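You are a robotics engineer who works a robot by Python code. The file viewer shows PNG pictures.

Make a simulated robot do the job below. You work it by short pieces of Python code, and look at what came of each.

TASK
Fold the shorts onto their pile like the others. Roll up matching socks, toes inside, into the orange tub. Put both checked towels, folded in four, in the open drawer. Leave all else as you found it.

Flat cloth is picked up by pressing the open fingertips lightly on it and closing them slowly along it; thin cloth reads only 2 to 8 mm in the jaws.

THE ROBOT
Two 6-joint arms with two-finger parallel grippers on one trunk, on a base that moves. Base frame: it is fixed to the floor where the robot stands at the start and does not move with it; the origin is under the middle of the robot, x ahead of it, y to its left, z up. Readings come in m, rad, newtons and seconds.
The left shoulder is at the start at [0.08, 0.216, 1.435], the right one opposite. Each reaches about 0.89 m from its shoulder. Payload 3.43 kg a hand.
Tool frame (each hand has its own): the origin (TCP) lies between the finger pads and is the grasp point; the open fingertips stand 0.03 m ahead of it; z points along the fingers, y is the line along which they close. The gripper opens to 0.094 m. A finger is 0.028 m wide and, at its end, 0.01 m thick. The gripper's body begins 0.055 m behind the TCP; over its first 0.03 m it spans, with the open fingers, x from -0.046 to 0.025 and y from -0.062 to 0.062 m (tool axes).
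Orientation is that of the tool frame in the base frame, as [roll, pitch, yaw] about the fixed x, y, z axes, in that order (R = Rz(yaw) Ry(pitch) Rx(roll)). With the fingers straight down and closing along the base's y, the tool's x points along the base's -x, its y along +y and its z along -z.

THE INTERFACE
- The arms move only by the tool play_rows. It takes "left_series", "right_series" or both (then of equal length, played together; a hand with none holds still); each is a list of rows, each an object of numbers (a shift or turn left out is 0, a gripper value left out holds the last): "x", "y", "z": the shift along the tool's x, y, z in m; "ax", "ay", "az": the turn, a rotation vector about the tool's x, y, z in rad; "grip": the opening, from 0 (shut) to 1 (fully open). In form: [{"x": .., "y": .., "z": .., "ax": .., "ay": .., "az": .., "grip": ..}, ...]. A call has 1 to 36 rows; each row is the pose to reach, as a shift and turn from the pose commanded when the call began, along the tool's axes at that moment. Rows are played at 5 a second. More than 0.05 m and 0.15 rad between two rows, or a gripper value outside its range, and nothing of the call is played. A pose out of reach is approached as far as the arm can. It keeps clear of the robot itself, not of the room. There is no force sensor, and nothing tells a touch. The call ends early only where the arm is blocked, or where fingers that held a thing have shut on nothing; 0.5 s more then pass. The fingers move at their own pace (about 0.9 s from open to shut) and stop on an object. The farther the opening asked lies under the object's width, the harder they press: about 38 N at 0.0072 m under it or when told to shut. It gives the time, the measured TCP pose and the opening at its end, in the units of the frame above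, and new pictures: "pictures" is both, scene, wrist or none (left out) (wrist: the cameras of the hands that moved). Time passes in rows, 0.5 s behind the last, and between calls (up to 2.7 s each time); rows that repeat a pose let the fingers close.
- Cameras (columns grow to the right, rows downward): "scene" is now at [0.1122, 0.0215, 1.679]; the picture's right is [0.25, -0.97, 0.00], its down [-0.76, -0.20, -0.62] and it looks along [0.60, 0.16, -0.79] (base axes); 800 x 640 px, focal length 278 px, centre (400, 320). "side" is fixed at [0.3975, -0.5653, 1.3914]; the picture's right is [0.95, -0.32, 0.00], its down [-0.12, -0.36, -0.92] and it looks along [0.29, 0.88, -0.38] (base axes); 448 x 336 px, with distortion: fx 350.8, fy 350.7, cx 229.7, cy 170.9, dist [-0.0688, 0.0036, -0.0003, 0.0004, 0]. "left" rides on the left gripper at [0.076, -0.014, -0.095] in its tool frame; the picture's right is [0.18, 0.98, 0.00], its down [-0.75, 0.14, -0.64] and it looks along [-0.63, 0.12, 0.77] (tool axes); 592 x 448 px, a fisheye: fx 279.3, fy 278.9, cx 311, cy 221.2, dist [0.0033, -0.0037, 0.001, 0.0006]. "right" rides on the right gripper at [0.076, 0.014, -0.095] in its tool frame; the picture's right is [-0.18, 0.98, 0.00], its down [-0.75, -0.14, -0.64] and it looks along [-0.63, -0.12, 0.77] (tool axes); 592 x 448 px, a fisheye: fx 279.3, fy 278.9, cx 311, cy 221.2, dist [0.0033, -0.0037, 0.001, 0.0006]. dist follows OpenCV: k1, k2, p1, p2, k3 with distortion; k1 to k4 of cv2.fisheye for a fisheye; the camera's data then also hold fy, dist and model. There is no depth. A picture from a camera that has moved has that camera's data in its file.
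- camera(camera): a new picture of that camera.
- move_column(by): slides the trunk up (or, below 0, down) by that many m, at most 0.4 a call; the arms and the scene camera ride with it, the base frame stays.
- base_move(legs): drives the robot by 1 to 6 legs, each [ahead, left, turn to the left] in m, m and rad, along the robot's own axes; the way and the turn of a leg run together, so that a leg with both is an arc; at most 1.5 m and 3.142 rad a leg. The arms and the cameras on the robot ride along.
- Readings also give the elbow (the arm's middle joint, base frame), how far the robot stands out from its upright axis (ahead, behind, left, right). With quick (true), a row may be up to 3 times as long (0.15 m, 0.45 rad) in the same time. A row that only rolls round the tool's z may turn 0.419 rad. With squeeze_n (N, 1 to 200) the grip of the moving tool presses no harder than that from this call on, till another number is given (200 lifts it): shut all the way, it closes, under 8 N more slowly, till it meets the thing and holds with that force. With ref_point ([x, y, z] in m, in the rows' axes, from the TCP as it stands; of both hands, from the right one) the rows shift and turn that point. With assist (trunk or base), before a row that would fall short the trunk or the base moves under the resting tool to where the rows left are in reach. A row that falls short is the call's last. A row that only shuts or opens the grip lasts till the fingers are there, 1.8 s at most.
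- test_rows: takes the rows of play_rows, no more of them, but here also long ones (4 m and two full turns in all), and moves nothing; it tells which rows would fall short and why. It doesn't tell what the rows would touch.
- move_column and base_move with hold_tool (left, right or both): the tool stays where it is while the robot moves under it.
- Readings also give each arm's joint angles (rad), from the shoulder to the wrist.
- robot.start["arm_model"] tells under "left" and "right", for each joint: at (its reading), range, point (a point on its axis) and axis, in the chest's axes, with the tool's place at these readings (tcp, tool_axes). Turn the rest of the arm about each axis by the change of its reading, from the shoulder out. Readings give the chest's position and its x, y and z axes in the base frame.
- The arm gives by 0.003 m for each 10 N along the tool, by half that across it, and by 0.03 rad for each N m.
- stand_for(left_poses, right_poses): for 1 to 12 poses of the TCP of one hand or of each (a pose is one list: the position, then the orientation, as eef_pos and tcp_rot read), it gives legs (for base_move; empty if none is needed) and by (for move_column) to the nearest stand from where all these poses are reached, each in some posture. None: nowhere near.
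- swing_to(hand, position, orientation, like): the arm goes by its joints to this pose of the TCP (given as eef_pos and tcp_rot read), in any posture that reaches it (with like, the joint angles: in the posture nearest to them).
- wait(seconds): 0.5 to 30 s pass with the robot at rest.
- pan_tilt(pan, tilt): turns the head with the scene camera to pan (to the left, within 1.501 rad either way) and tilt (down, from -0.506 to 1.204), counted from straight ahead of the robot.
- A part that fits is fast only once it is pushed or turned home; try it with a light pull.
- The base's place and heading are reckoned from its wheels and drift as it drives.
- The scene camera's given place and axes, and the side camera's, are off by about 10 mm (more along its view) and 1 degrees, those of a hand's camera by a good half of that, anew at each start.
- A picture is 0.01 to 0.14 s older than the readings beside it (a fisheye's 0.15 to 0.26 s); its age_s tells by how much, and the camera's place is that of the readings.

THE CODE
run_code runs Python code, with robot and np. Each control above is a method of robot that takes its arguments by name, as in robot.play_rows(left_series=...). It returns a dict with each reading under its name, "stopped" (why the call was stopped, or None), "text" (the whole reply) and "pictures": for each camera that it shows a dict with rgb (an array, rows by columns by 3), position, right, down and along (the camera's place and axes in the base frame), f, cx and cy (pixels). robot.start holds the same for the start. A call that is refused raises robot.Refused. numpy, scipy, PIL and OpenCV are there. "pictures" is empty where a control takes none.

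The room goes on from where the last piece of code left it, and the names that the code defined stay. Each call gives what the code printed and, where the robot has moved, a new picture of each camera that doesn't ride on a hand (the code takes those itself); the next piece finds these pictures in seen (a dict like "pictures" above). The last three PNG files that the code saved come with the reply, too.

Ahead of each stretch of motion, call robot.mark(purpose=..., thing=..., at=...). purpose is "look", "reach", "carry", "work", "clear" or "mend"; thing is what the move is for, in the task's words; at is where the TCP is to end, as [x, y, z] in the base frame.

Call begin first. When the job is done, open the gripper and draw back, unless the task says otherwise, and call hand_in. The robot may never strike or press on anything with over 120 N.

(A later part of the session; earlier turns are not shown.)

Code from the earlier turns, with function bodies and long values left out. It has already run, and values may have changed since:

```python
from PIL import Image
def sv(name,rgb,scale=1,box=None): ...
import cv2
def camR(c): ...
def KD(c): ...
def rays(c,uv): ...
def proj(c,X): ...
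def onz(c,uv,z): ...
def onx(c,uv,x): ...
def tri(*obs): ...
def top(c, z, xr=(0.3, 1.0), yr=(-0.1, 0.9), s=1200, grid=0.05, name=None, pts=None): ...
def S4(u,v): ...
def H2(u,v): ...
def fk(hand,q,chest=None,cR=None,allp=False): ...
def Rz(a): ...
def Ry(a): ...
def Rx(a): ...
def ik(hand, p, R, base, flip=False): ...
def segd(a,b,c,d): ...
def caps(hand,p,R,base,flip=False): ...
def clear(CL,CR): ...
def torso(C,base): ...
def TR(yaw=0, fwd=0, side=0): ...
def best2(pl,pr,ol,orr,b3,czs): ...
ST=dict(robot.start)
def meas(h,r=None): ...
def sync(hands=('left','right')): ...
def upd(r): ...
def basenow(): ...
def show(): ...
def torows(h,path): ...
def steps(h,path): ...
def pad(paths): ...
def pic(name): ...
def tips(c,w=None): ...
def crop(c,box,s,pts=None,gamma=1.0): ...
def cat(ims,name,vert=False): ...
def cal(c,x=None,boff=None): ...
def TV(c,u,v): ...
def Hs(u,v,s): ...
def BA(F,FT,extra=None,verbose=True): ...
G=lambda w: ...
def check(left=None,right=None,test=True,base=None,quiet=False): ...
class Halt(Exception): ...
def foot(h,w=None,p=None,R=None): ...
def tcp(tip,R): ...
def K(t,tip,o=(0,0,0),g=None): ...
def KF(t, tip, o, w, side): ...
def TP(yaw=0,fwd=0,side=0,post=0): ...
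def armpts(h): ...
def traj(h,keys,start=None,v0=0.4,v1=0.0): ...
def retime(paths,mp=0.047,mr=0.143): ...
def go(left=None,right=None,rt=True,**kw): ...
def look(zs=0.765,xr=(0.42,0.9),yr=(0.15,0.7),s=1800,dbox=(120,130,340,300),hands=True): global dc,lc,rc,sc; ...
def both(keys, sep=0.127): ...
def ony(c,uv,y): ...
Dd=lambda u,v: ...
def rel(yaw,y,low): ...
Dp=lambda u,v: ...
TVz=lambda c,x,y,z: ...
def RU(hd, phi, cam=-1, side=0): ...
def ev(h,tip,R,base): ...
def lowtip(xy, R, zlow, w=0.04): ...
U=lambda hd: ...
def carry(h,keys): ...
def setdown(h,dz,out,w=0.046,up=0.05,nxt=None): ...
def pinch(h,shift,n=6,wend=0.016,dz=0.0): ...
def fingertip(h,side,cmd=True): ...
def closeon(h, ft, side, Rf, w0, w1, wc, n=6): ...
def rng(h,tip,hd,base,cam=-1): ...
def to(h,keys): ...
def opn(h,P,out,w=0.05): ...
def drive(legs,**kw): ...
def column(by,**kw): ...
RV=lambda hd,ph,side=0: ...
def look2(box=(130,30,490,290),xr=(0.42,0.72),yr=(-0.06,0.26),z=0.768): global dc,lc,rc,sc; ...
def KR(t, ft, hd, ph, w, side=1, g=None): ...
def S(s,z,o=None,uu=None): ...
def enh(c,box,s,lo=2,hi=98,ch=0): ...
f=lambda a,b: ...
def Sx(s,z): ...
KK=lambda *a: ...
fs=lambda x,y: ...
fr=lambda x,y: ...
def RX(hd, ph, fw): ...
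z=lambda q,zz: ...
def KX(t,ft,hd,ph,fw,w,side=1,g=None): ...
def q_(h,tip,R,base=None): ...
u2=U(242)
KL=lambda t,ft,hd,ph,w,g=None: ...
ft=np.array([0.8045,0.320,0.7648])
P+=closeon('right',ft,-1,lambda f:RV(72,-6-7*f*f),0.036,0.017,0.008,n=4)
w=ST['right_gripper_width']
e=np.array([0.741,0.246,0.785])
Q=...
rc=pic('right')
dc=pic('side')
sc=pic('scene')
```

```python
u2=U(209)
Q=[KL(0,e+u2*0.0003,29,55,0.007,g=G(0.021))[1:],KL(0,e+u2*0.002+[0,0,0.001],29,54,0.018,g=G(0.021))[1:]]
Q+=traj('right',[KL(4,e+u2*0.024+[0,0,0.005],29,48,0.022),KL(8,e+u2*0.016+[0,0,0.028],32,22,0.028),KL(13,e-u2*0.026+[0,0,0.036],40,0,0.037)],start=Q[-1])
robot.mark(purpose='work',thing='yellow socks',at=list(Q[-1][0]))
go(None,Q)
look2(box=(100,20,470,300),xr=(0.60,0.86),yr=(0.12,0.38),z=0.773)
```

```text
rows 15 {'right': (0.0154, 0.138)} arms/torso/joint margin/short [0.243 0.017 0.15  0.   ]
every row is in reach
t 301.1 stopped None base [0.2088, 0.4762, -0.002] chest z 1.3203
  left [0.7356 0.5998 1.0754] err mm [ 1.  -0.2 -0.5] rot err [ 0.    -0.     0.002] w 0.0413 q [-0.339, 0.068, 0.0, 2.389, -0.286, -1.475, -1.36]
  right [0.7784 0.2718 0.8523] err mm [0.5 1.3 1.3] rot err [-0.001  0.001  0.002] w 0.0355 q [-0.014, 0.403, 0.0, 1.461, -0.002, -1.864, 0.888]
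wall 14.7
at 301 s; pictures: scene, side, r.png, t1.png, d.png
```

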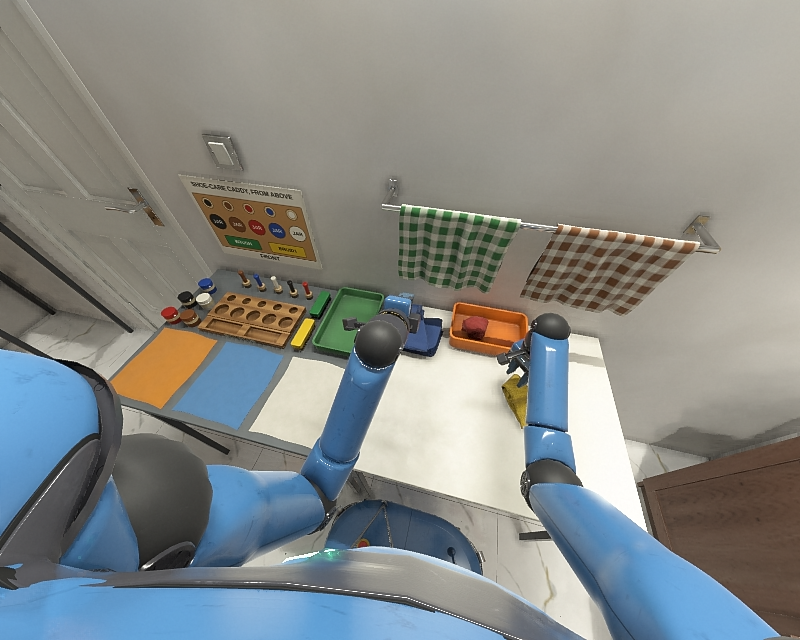

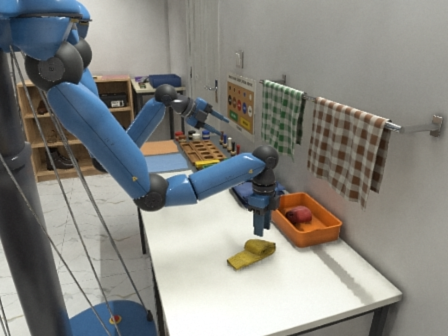

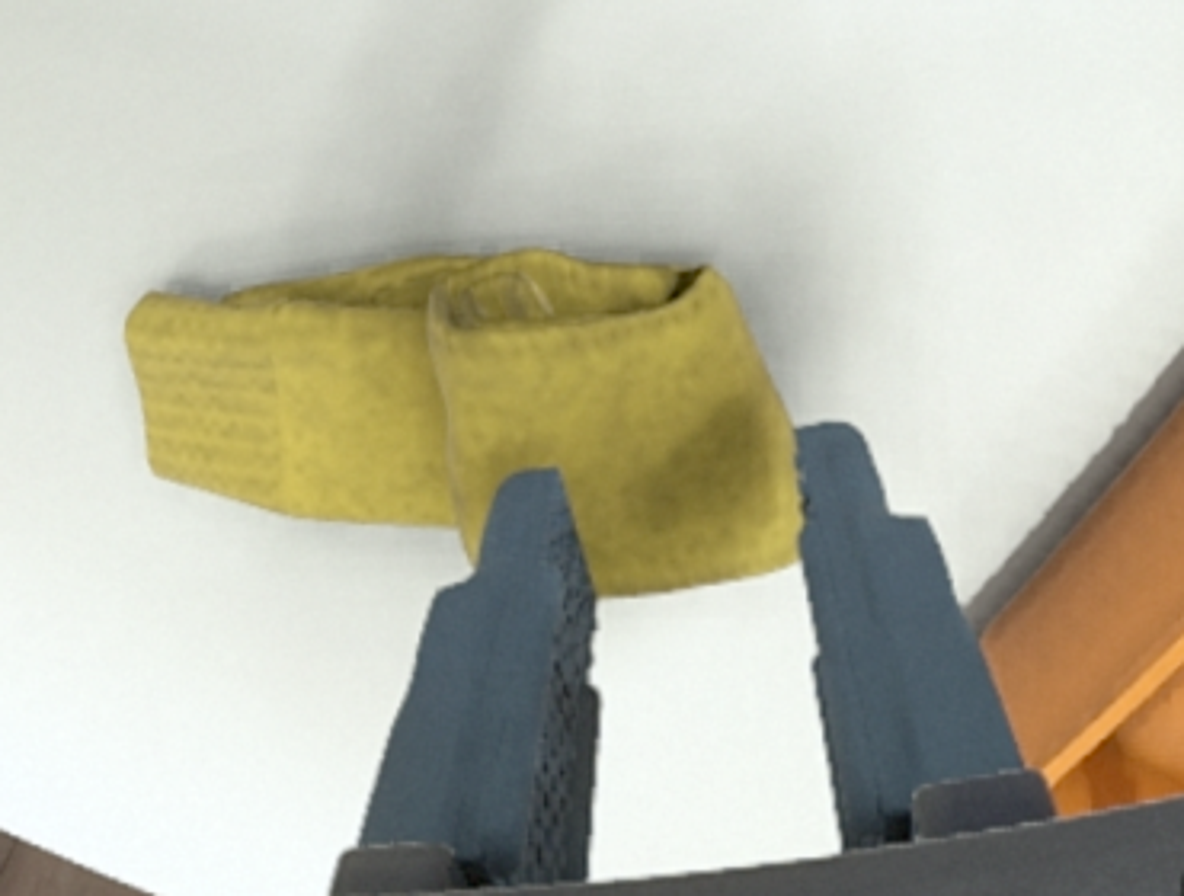

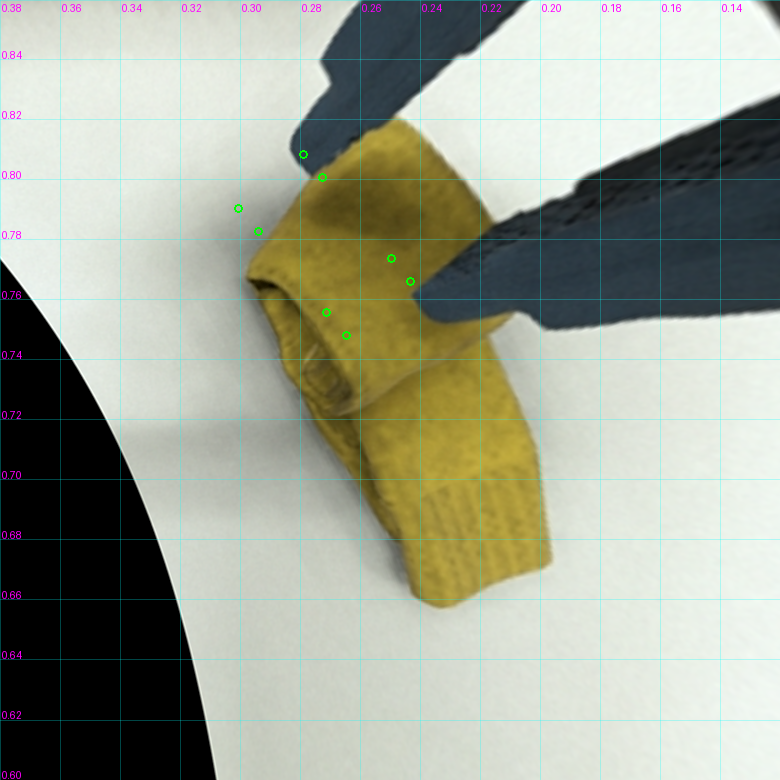

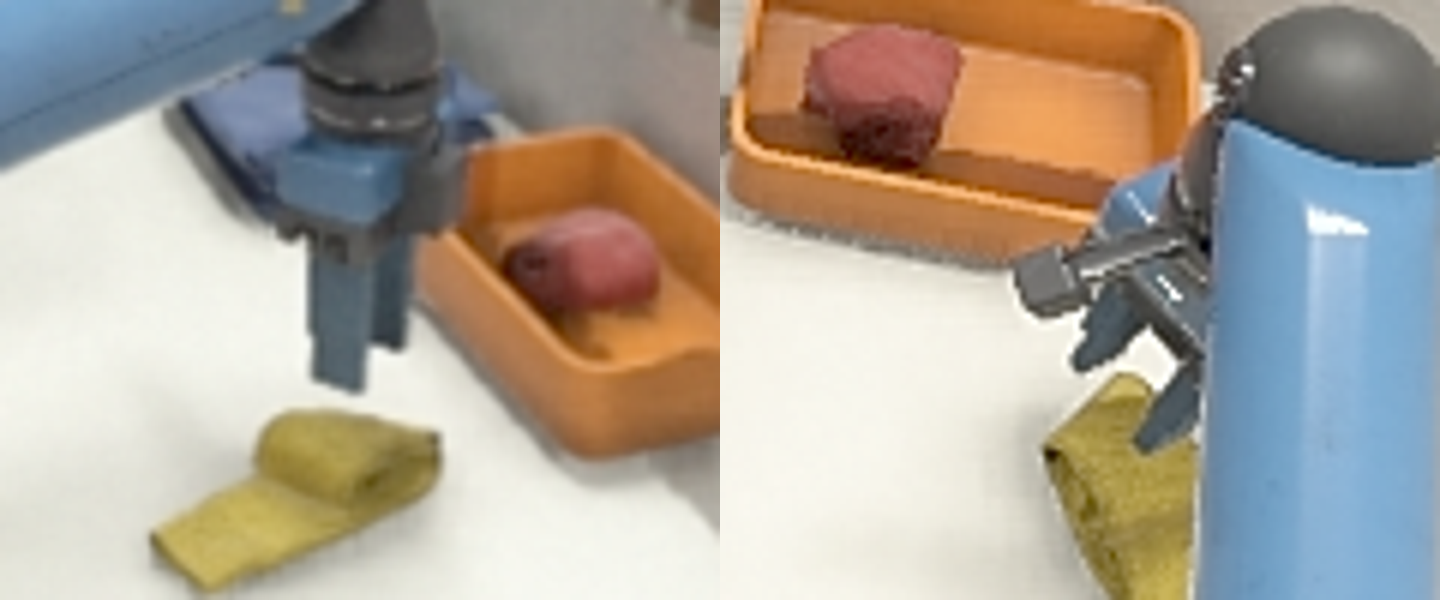

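```python
ft=np.array([0.775,0.259,0.7652])
P=traj('right',[KL(4,ft+[0,0,0.028],43,-4,0.038),KL(8,ft,44,-6.5,0.037)])
P+=closeon('right',ft,-1,lambda f:RV(44,-6.5-7*f*f),0.037,0.018,0.008,n=4)
e=np.array([0.676,0.221,0.790])
def flipq(w,st=None): return traj('right',[KL(4,(0.760,0.252,0.795),41,0,w,g=0),KL(8,(0.729,0.239,0.809),33,16,w,g=0),KL(12,(0.697,0.228,0.805),24,32,w,g=0),KL(16,e,19,42,w,g=0)],start=st)
assert check(None,P+flipq(0.007,P[-1]))
robot.mark(purpose='work',thing='yellow socks',at=[0.66,0.215,0.815])
go(None,P,squeeze_n=12)
w=ST['right_gripper_width']; assert w>0.003
go(None,flipq(w))
rc=pic('right'); dc=pic('side'); sc=pic('scene')
crop(rc,(140,40,480,320),3.2,None,0.7).save('r.png')
crop(dc,(190,190,300,290),8,None,0.7).save('d.png')
top(cal(sc),0.772,(0.56,0.82),(0.10,0.36),s=3200,name='t1.png',grid=0.02,pts=foot('right'));
```

```text
rows 30 {'right': (0.0123, 0.087)} arms/torso/joint margin/short [ 0.225 -0.01   0.163  0.   ]
every row is in reach
rows 14 {'right': (0.0095, 0.053)} arms/torso/joint margin/short [0.225 0.145 0.163 0.   ]
every row is in reach
t 305.5 stopped None base [0.2088, 0.4762, -0.002] chest z 1.3204
  left [0.7351 0.6    1.0757] err mm [ 0.5  0.  -0.2] rot err [ 0.    -0.002  0.002] w 0.0413 q [-0.339, 0.068, 0.0, 2.389, -0.286, -1.475, -1.36]
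  right [0.7855 0.2693 0.7965] err mm [0.9 1.  3.6] rot err [-0.006  0.001  0.002] w 0.0073 q [-0.072, 0.532, 0.0, 1.054, -0.159, -1.77, 0.859]
wall 42.2
rows 16 {'right': (0.0123, 0.087)} arms/torso/joint margin/short [ 0.232 -0.009  0.203  0.   ]
every row is in reach
t 309.1 stopped None base [0.2088, 0.4762, -0.002] chest z 1.3203
  left [0.7354 0.5998 1.0755] err mm [ 0.8 -0.2 -0.4] rot err [ 0.    -0.002  0.002] w 0.0413 q [-0.339, 0.068, 0.0, 2.389, -0.286, -1.475, -1.36]
  right [0.6597 0.2166 0.8159] err mm [0.1 1.3 1.2] rot err [-0.003 -0.001 -0.003] w 0.0067 q [0.363, -0.271, 0.0, 1.979, 0.483, -1.148, 0.808]
wall 45.0
at 309 s; pictures: scene, side, r.png, d.png, t1.png
```

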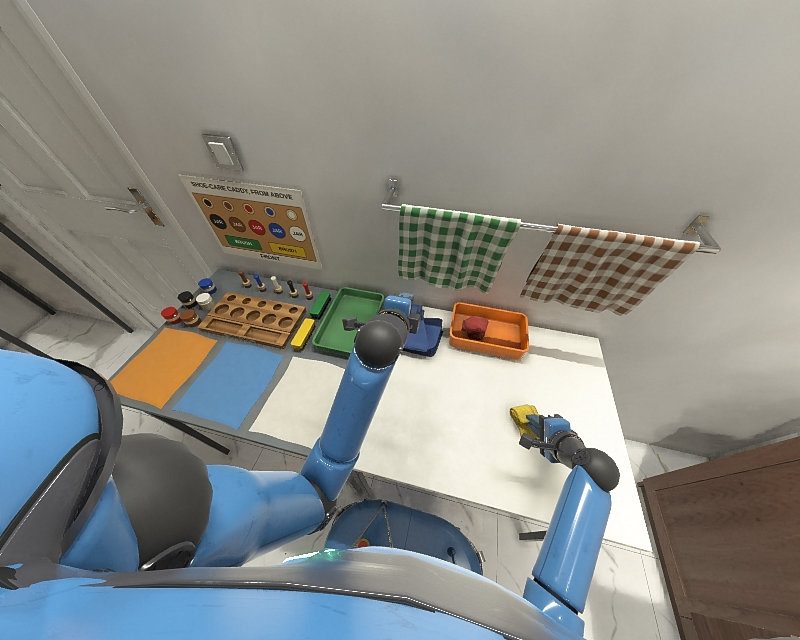

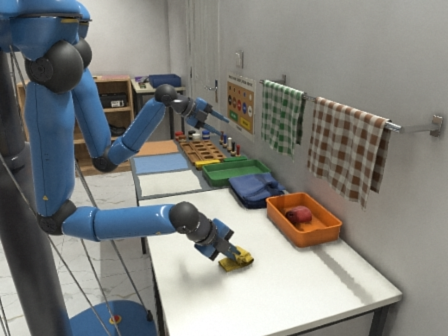

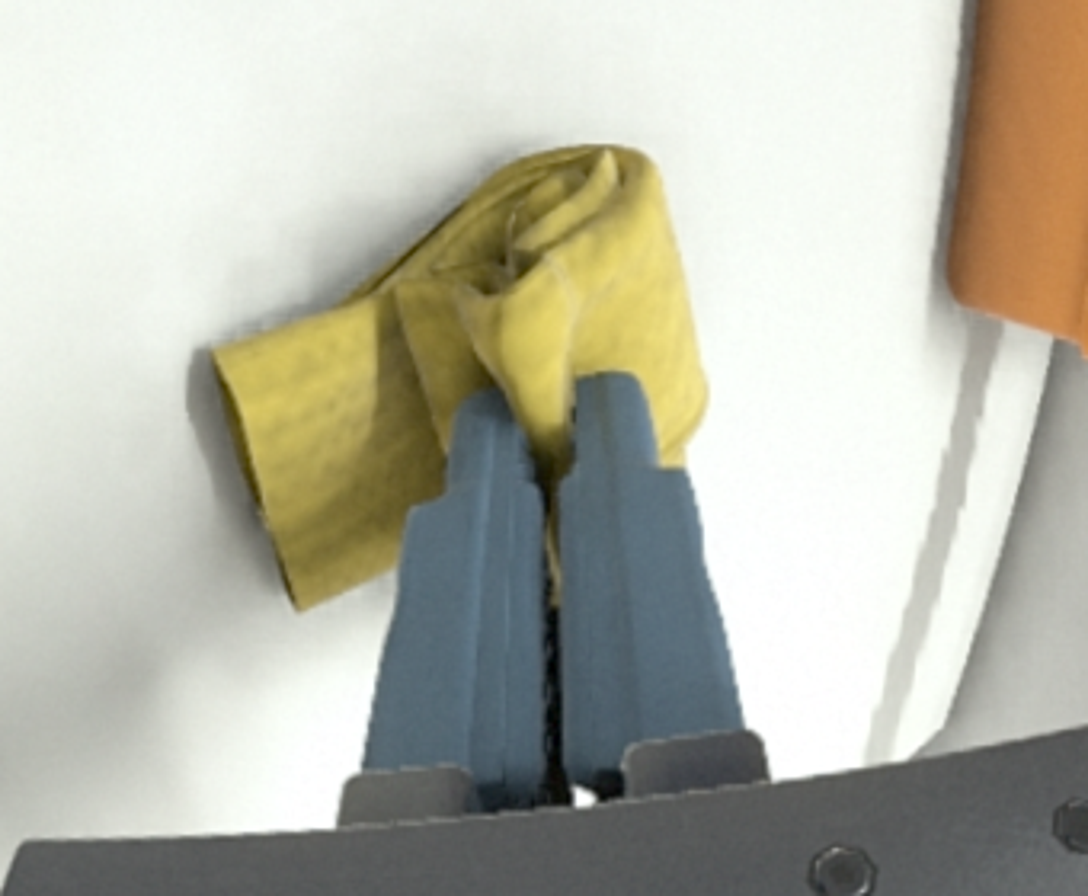

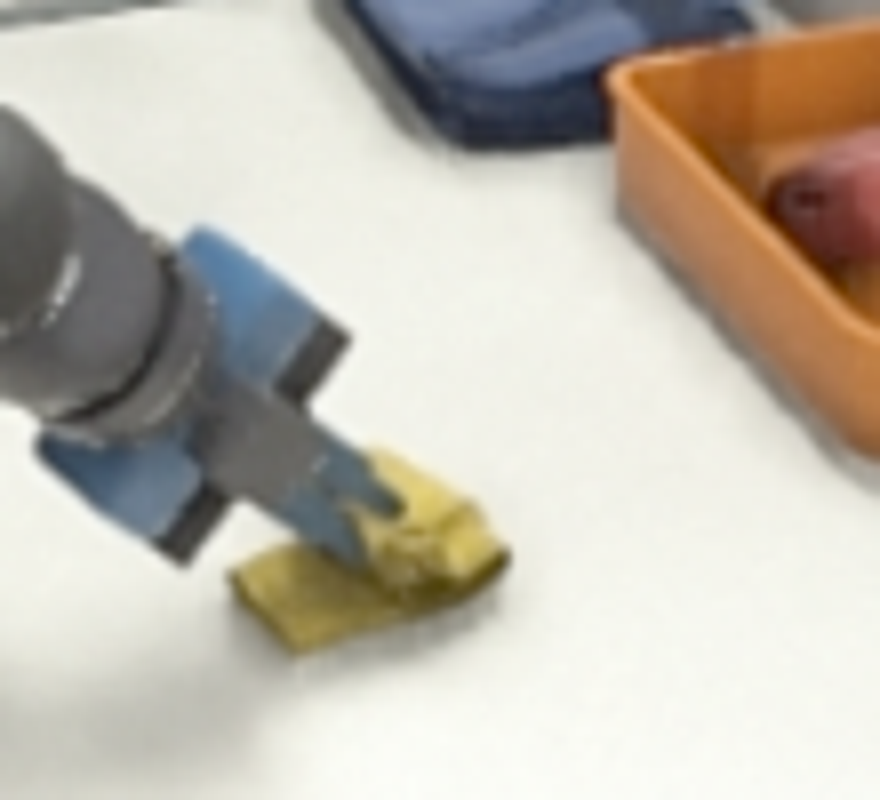

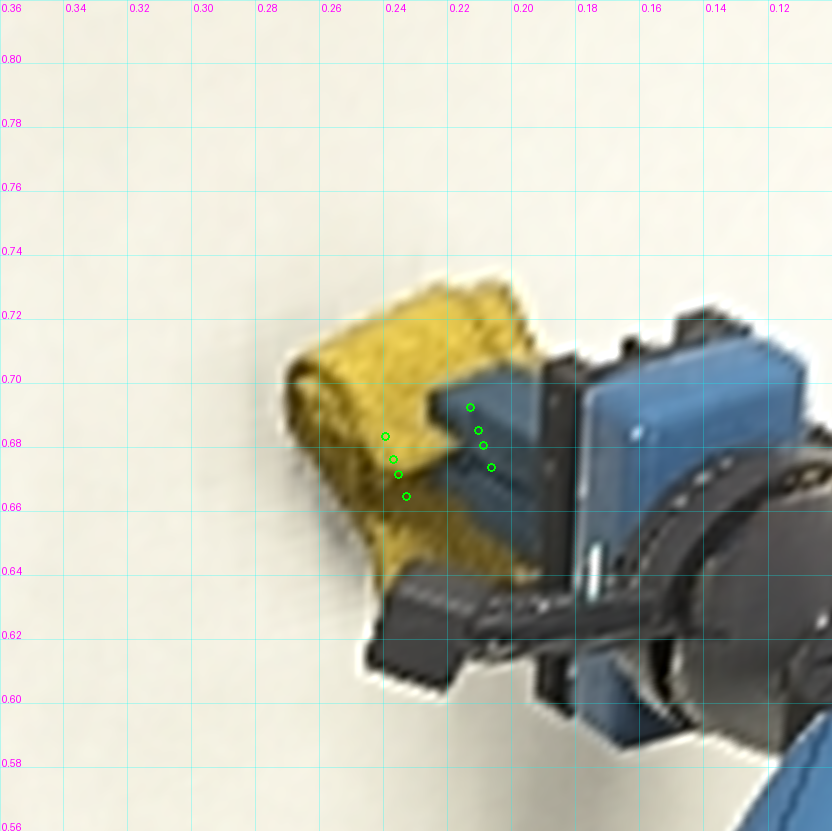

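```python
u2=U(200)
Q=[KL(0,e+u2*0.0003,19,42,0.007,g=G(0.021))[1:],KL(0,e+u2*0.003+[0,0,0.0],19,42,0.018,g=G(0.021))[1:]]
Q+=traj('right',[KL(4,e+u2*0.026+[0,0,0.002],19,36,0.022),KL(8,e+u2*0.02+[0,0,0.026],20,16,0.03),KL(12,e-u2*0.008+[0,0,0.033],22,3,0.04)],start=Q[-1])
robot.mark(purpose='work',thing='yellow socks',at=list(Q[-1][0]))
go(None,Q)
look2(box=(100,20,470,300),xr=(0.56,0.82),yr=(0.10,0.36),z=0.773)
enh(rc,(190,70,350,220),6,ch=1).save('d.png')
```

```text
rows 14 {'right': (0.0135, 0.103)} arms/torso/joint margin/short [ 0.259 -0.012  0.086  0.   ]
every row is in reach
t 313.2 stopped None base [0.2088, 0.4762, -0.002] chest z 1.3203
  left [0.7355 0.5997 1.0755] err mm [ 0.9 -0.3 -0.4] rot err [ 0.    -0.002  0.002] w 0.0413 q [-0.339, 0.068, 0.0, 2.389, -0.286, -1.475, -1.36]
  right [0.7007 0.2314 0.8548] err mm [0.1 0.8 0.8] rot err [-0.001 -0.003 -0.002] w 0.0408 q [0.093, 0.169, 0.0, 1.805, 0.024, -1.923, 1.108]
wall 25.8
at 313 s; pictures: scene, side, r.png, t1.png, d.png
```

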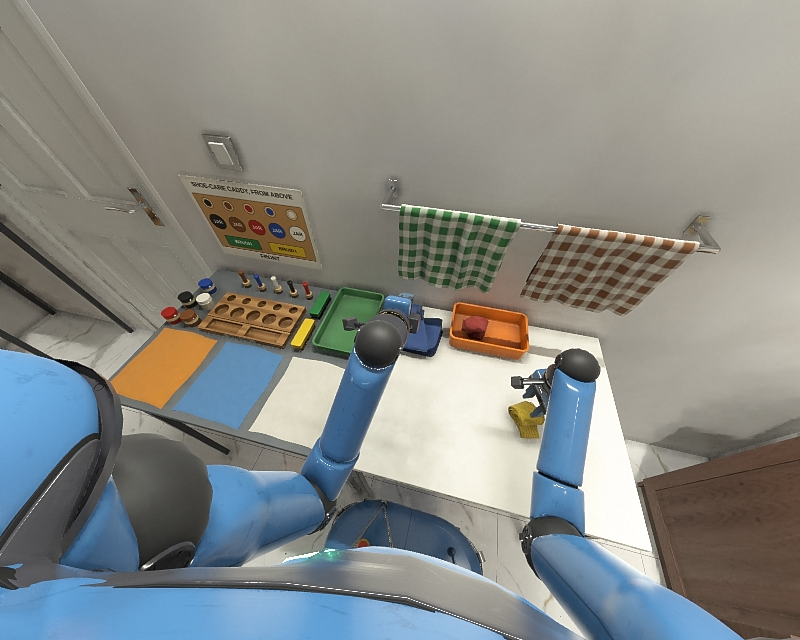

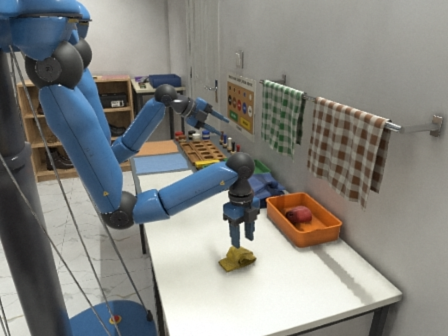

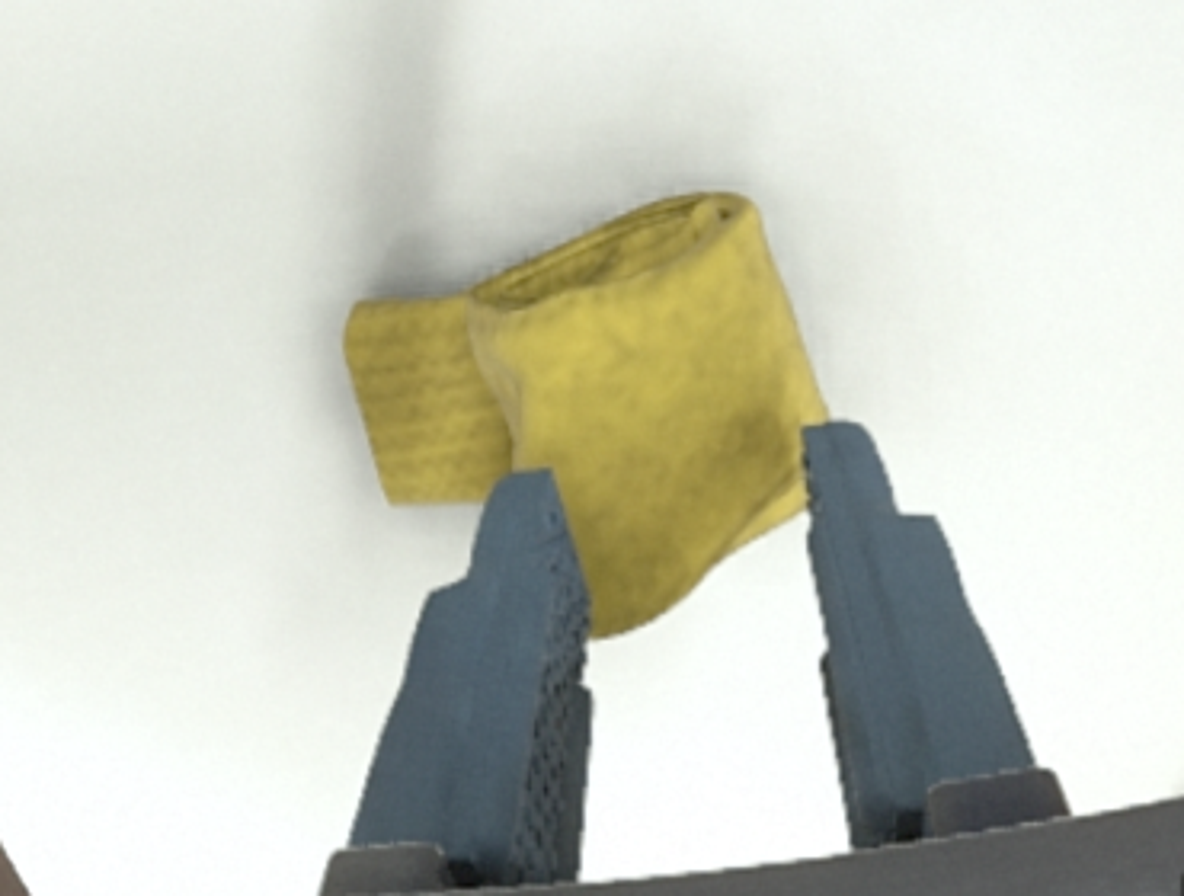

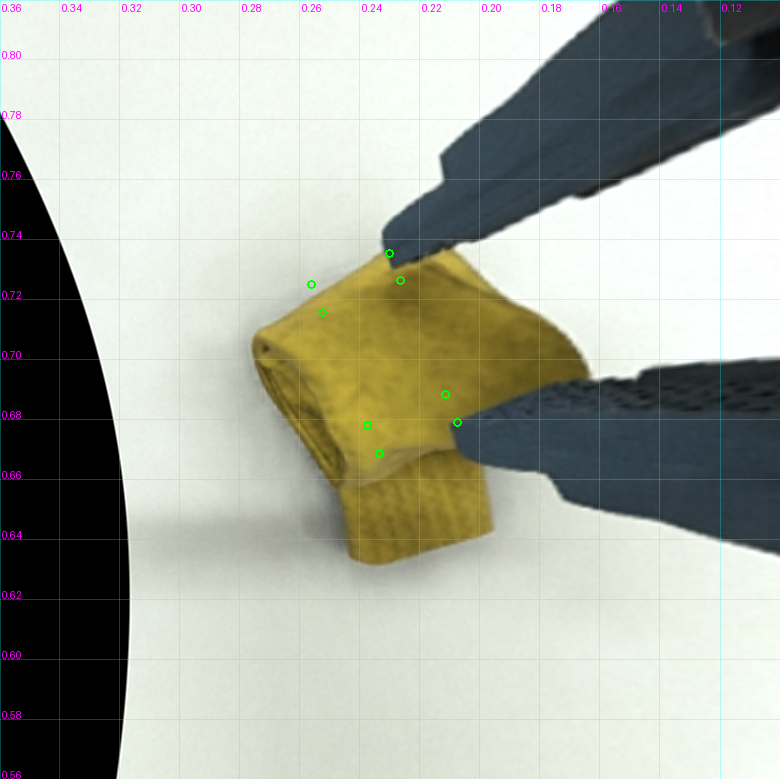

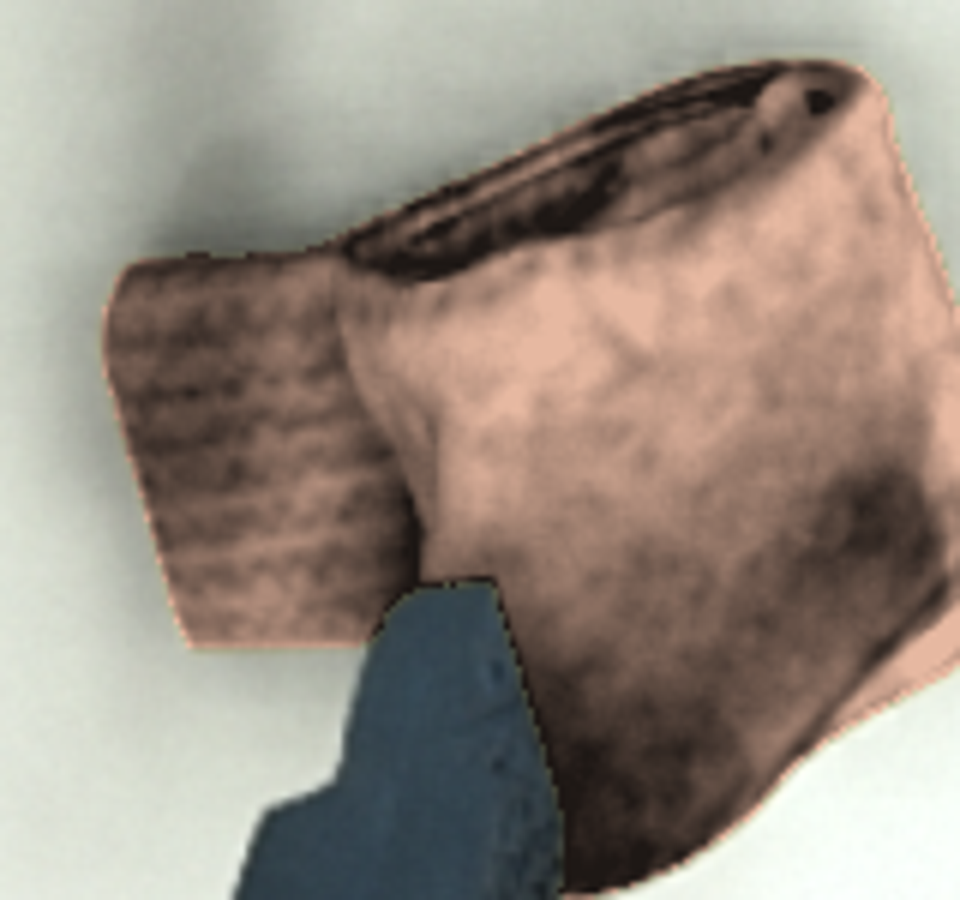

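```python
c=np.array([0.700,0.220,0.0]); u=U(25)
def KC(t,w,ph,zb,g=None,d=0.0):
    b=c+u*(w/2*np.cos(np.radians(ph))+d); b[2]=zb; return KX(t,b,25,ph,33,w,side=1,g=g)
P=traj('right',[KC(7,0.084,-6,0.812),KC(13,0.082,-8,0.7688)])
ws=np.linspace(0.082,0.03,8)[1:]
for i,w in enumerate(ws):
    k=KC(0,w+0.005,-8-10*(i+1)/7,0.7690); P.append((k[1],k[2],G(w)))
k=KC(0,0.025,-18,0.7692); P+=[(k[1],k[2],G(0.03)),(k[1],k[2],0.0)]
t0=k[1]+0.03*k[2][:,2]
def car(st): return traj('right',[K(5,t0+[0.005,-0.003,0.06],RX(32,-14,34),0),K(13,(0.80,0.195,0.872),RX(68,-3,39),0),K(20,(0.93,0.178,0.875),RX(90,0,43),0),K(24,(0.962,0.19,0.868),RX(90,0,42),0)],start=st)
assert check(None,P+car(P[-1]))
robot.mark(purpose='reach',thing='yellow socks',at=list(P[-1][0]))
go(None,P,squeeze_n=8)
rc=pic('right'); crop(rc,(140,40,480,320),3.2,None,0.7).save('t1.png')
assert ST['right_gripper_width']>0.008
robot.mark(purpose='carry',thing='yellow socks',at=[0.955,0.275,0.803])
go(None,car(None))
rc=pic('right'); dc=pic('side'); sc=pic('scene')
crop(rc,(60,0,560,400),2.2,None,0.7).save('r.png')
crop(dc,(250,150,380,270),8,None,0.7).save('d.png')
```

```text
rows 46 {'right': (0.0215, 0.114)} arms/torso/joint margin/short [0.164 0.053 0.102 0.   ]
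every row is in reach
rows 22 {'right': (0.0097, 0.114)} arms/torso/joint margin/short [0.174 0.053 0.102 0.   ]
every row is in reach
t 320.7 stopped None base [0.2088, 0.4762, -0.002] chest z 1.3203
  left [0.7355 0.5998 1.0755] err mm [ 0.9 -0.2 -0.4] rot err [ 0.    -0.002  0.002] w 0.0413 q [-0.339, 0.068, 0.0, 2.389, -0.286, -1.475, -1.36]
  right [0.701  0.2391 0.7983] err mm [0.9 1.  1.3] rot err [-0.003 -0.002  0.001] w 0.0165 q [-0.232, 0.194, 0.0, 1.461, -0.644, -1.782, 1.178]
wall 49.9
rows 24 {'right': (0.0215, 0.101)} arms/torso/joint margin/short [0.164 0.053 0.187 0.   ]
every row is in reach
t 325.9 stopped None base [0.2088, 0.4762, -0.002] chest z 1.3203
  left [0.7358 0.5998 1.0753] err mm [ 1.2 -0.2 -0.6] rot err [ 0.    -0.     0.002] w 0.0413 q [-0.339, 0.068, 0.0, 2.389, -0.286, -1.475, -1.36]
  right [0.9424 0.1909 0.8912] err mm [0.5 0.9 0.9] rot err [-0.003 -0.007 -0.001] w 0.0147 q [0.141, 0.489, 0.0, 1.278, 0.106, -1.033, -0.159]
wall 84.2
at 326 s; pictures: scene, side, t1.png, r.png, d.png
```

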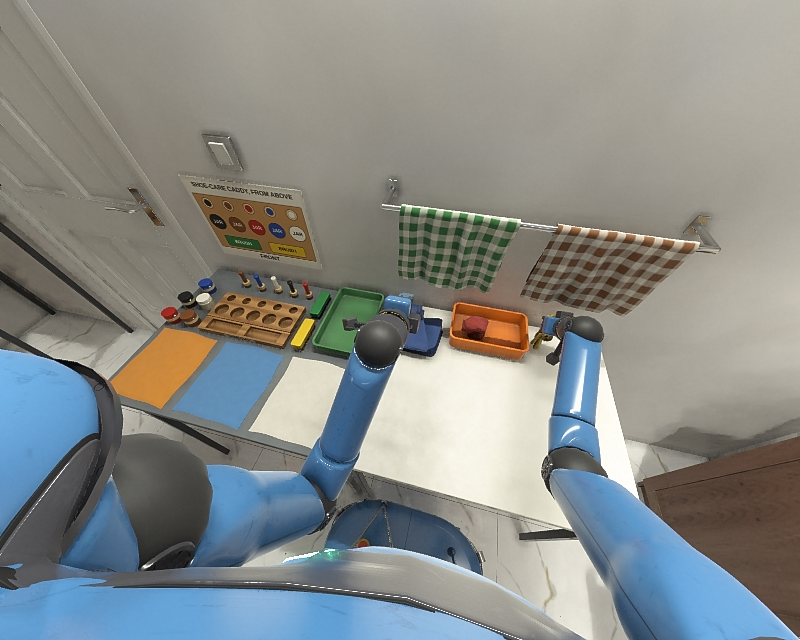

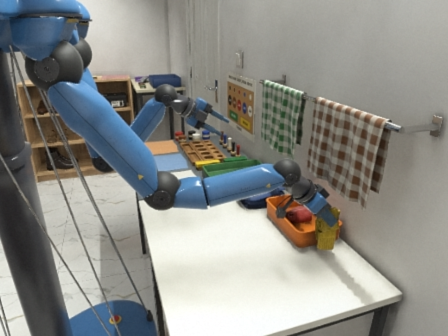

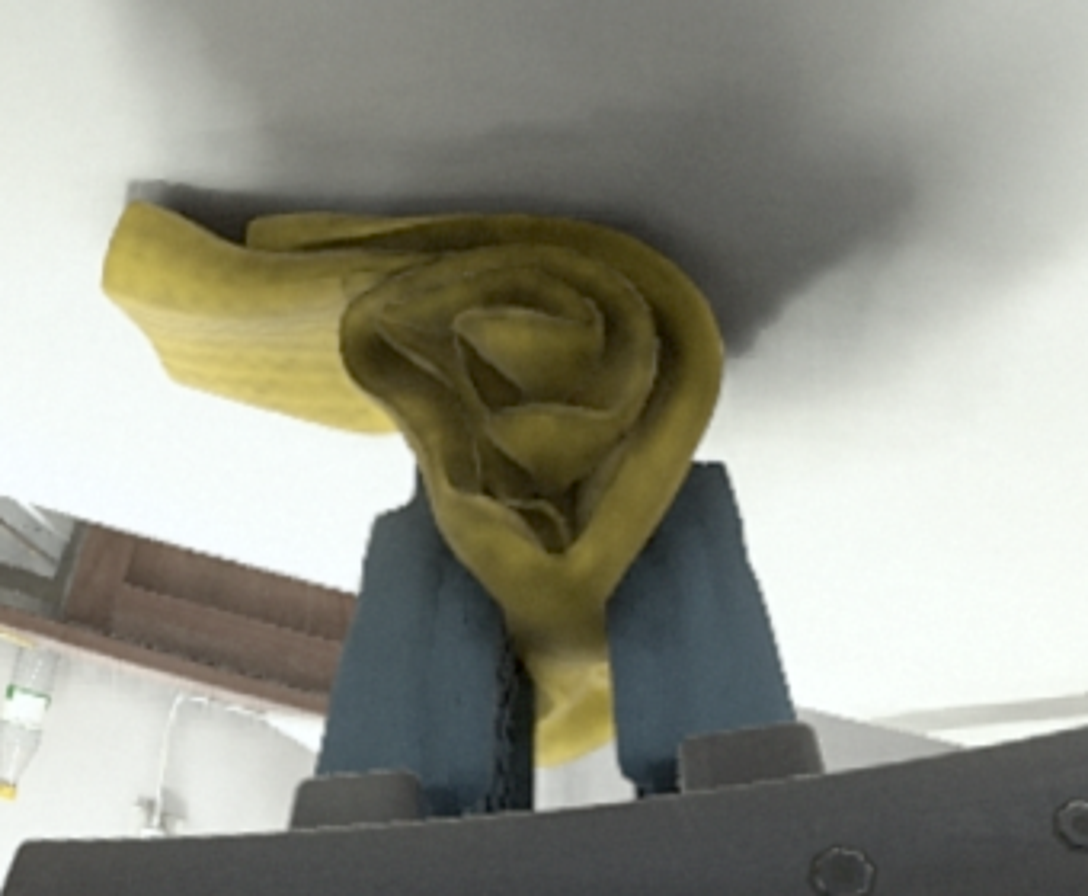

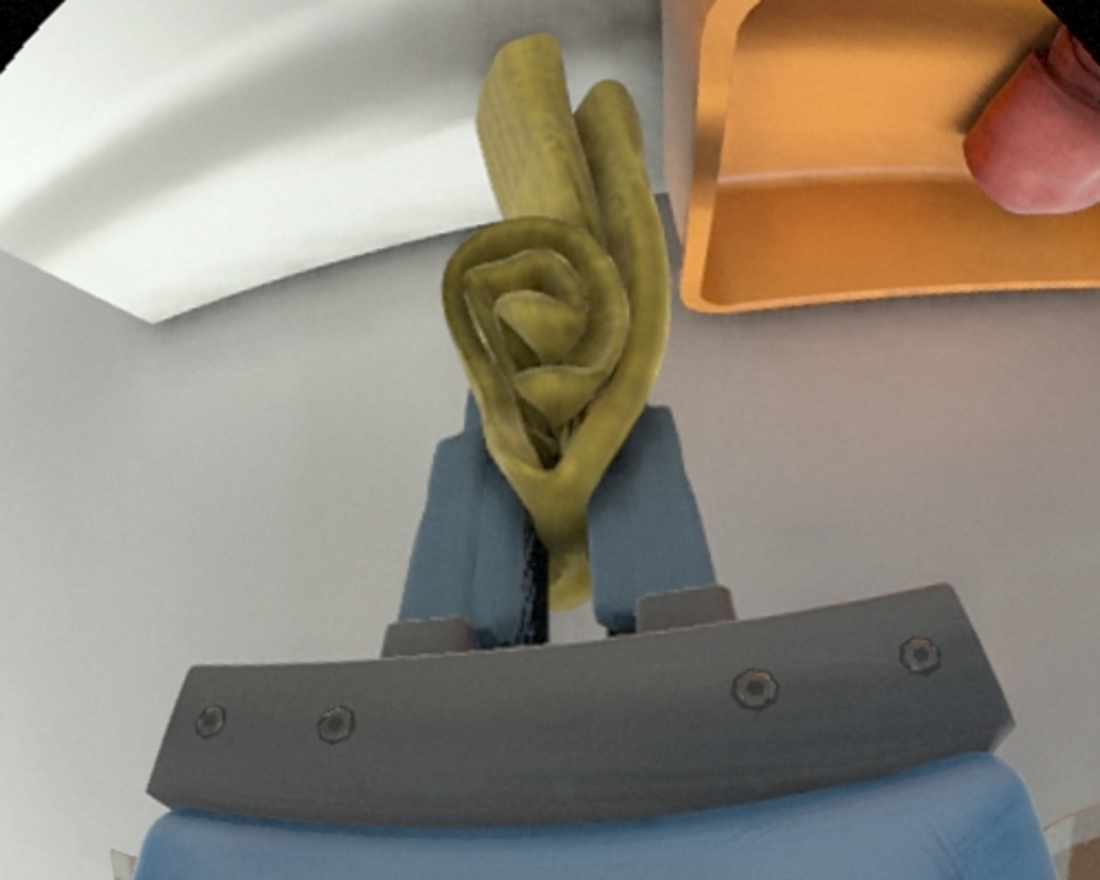

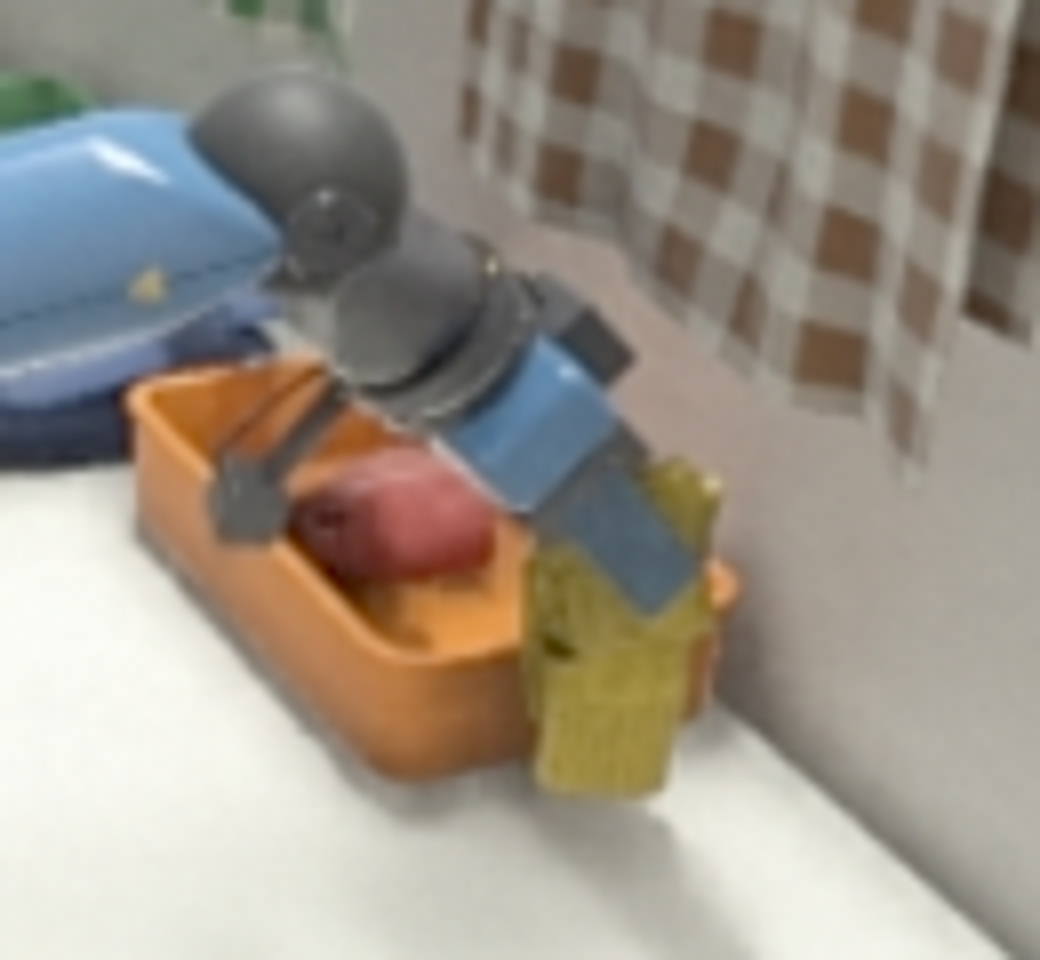

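```python
P=traj('right',[K(6,(0.968,0.262,0.866),RX(90,0,40),0),K(9,(0.971,0.281,0.845),RX(90,0,36),0),K(15,(0.974,0.277,0.783),RX(90,0,33),0)])
ftp=np.array([0.974,0.277-0.0075,0.783])
P+=[KX(0,ftp+[0,0.0005*i,0],90,0,33,w-0.004*(i<4),side=-1,g=G(w))[1:] for i,w in enumerate((0.024,0.034,0.044,0.054,0.058))]
cc=P[-1][0]+0.03*P[-1][1][:,2]
P+=[(P[-1][0]+[0,0,0.001],P[-1][1],G(0.058))]
P+=traj('right',[K(5,cc+[-0.018,0.002,0.05],RX(90,0,34),G(0.058)),K(10,cc+[-0.055,0.02,0.098],RX(90,0,30),G(0.058))],start=P[-1])
go(None,P)
rc=pic('right'); dc=pic('side'); sc=pic('scene')
crop(rc,(150,20,480,270),3.4,None,0.7).save('r.png')
crop(dc,(250,170,360,260),9,None,0.7).save('d.png')
top(cal(rc),0.775,(0.86,1.06),(0.20,0.50),s=3000,name='t1.png',grid=0.02,pts=foot('right'));
```

```text
rows 31 {'right': (0.0165, 0.028)} arms/torso/joint margin/short [0.202 0.155 0.636 0.   ]
every row is in reach
t 333.5 stopped None base [0.2088, 0.4762, -0.002] chest z 1.3203
  left [0.7356 0.5998 1.0754] err mm [ 1.  -0.2 -0.5] rot err [ 0.    -0.     0.002] w 0.0413 q [-0.339, 0.068, 0.0, 2.389, -0.286, -1.475, -1.36]
  right [0.9036 0.3218 0.9077] err mm [-0.4  1.3  0.7] rot err [-0.005 -0.003 -0.003] w 0.058 q [-0.112, 0.49, 0.0, 1.408, -0.063, -1.374, 0.112]
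wall 78.5
at 334 s; pictures: scene, side, r.png, d.png, t1.png
```

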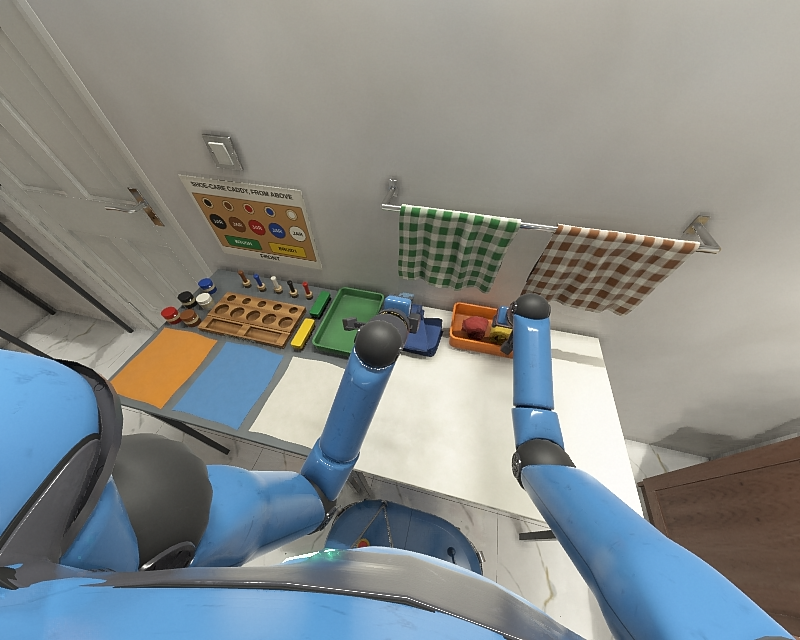

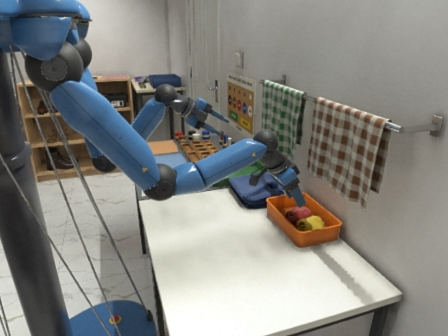

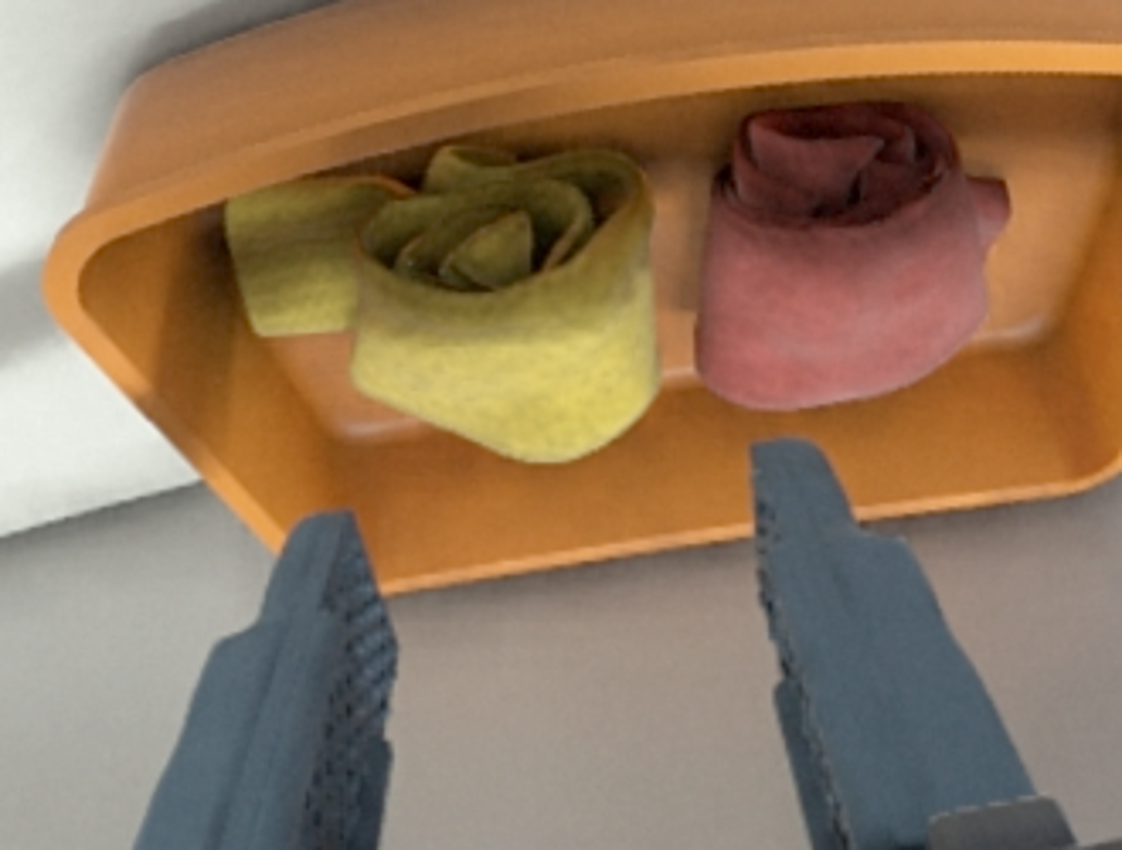

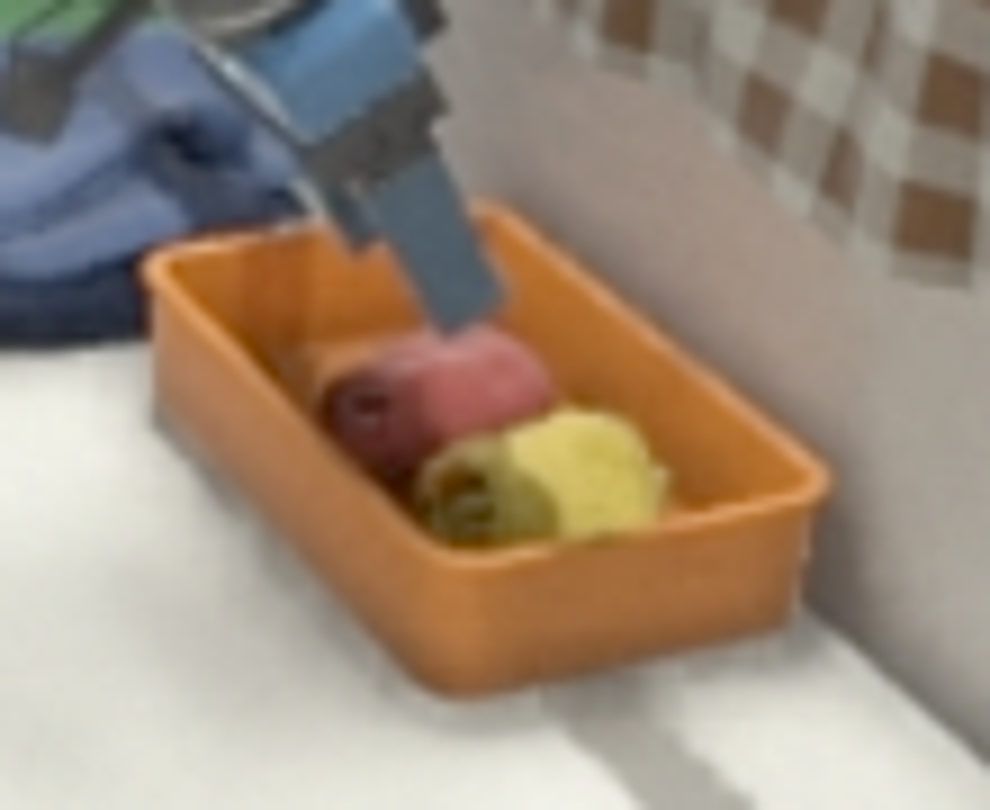

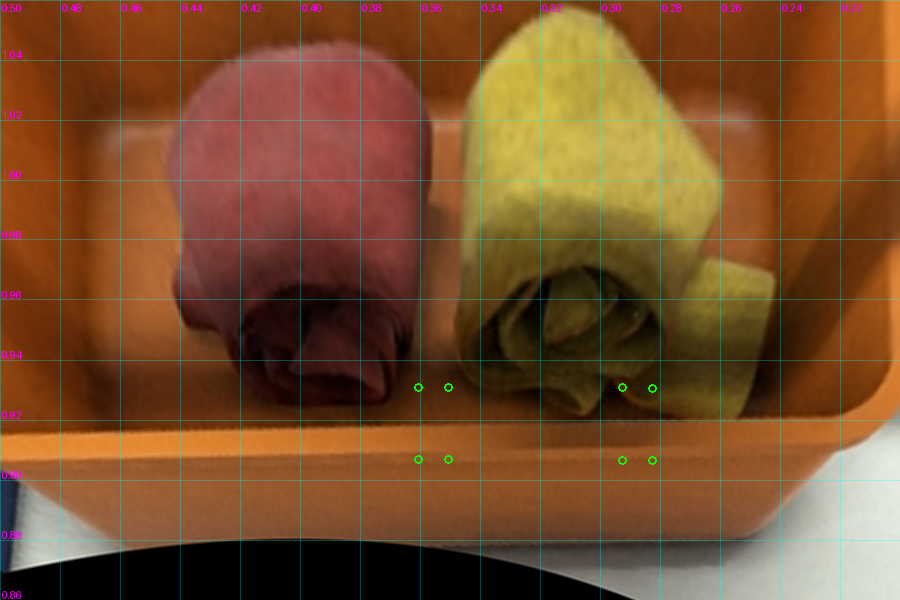

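```python
def loc(c,box,s,ch=1,sig=9,k=2.2):
    a=np.asarray(c['rgb']).astype(np.float32)
    g=cv2.GaussianBlur(a,(0,0),0.6); m=cv2.GaussianBlur(a,(0,0),sig)
    o=np.clip((np.log(g+8)-np.log(m+8))*k*90+ (m/255)**0.5*200,0,255)[box[1]:box[3],box[0]:box[2]]
    im=Image.fromarray(o.astype(np.uint8)); return im.resize((int(im.width*s),int(im.height*s)),Image.BICUBIC)
acc=np.mean([np.asarray(pic('right')['rgb']).astype(float) for i in range(6)],0); rr=dict(rc); rr['rgb']=acc
loc(rr,(210,50,355,130),8).save('r.png'); loc(rr,(345,40,455,110),9).save('d.png')
```

```text
at 334 s; pictures: r.png, d.png
```

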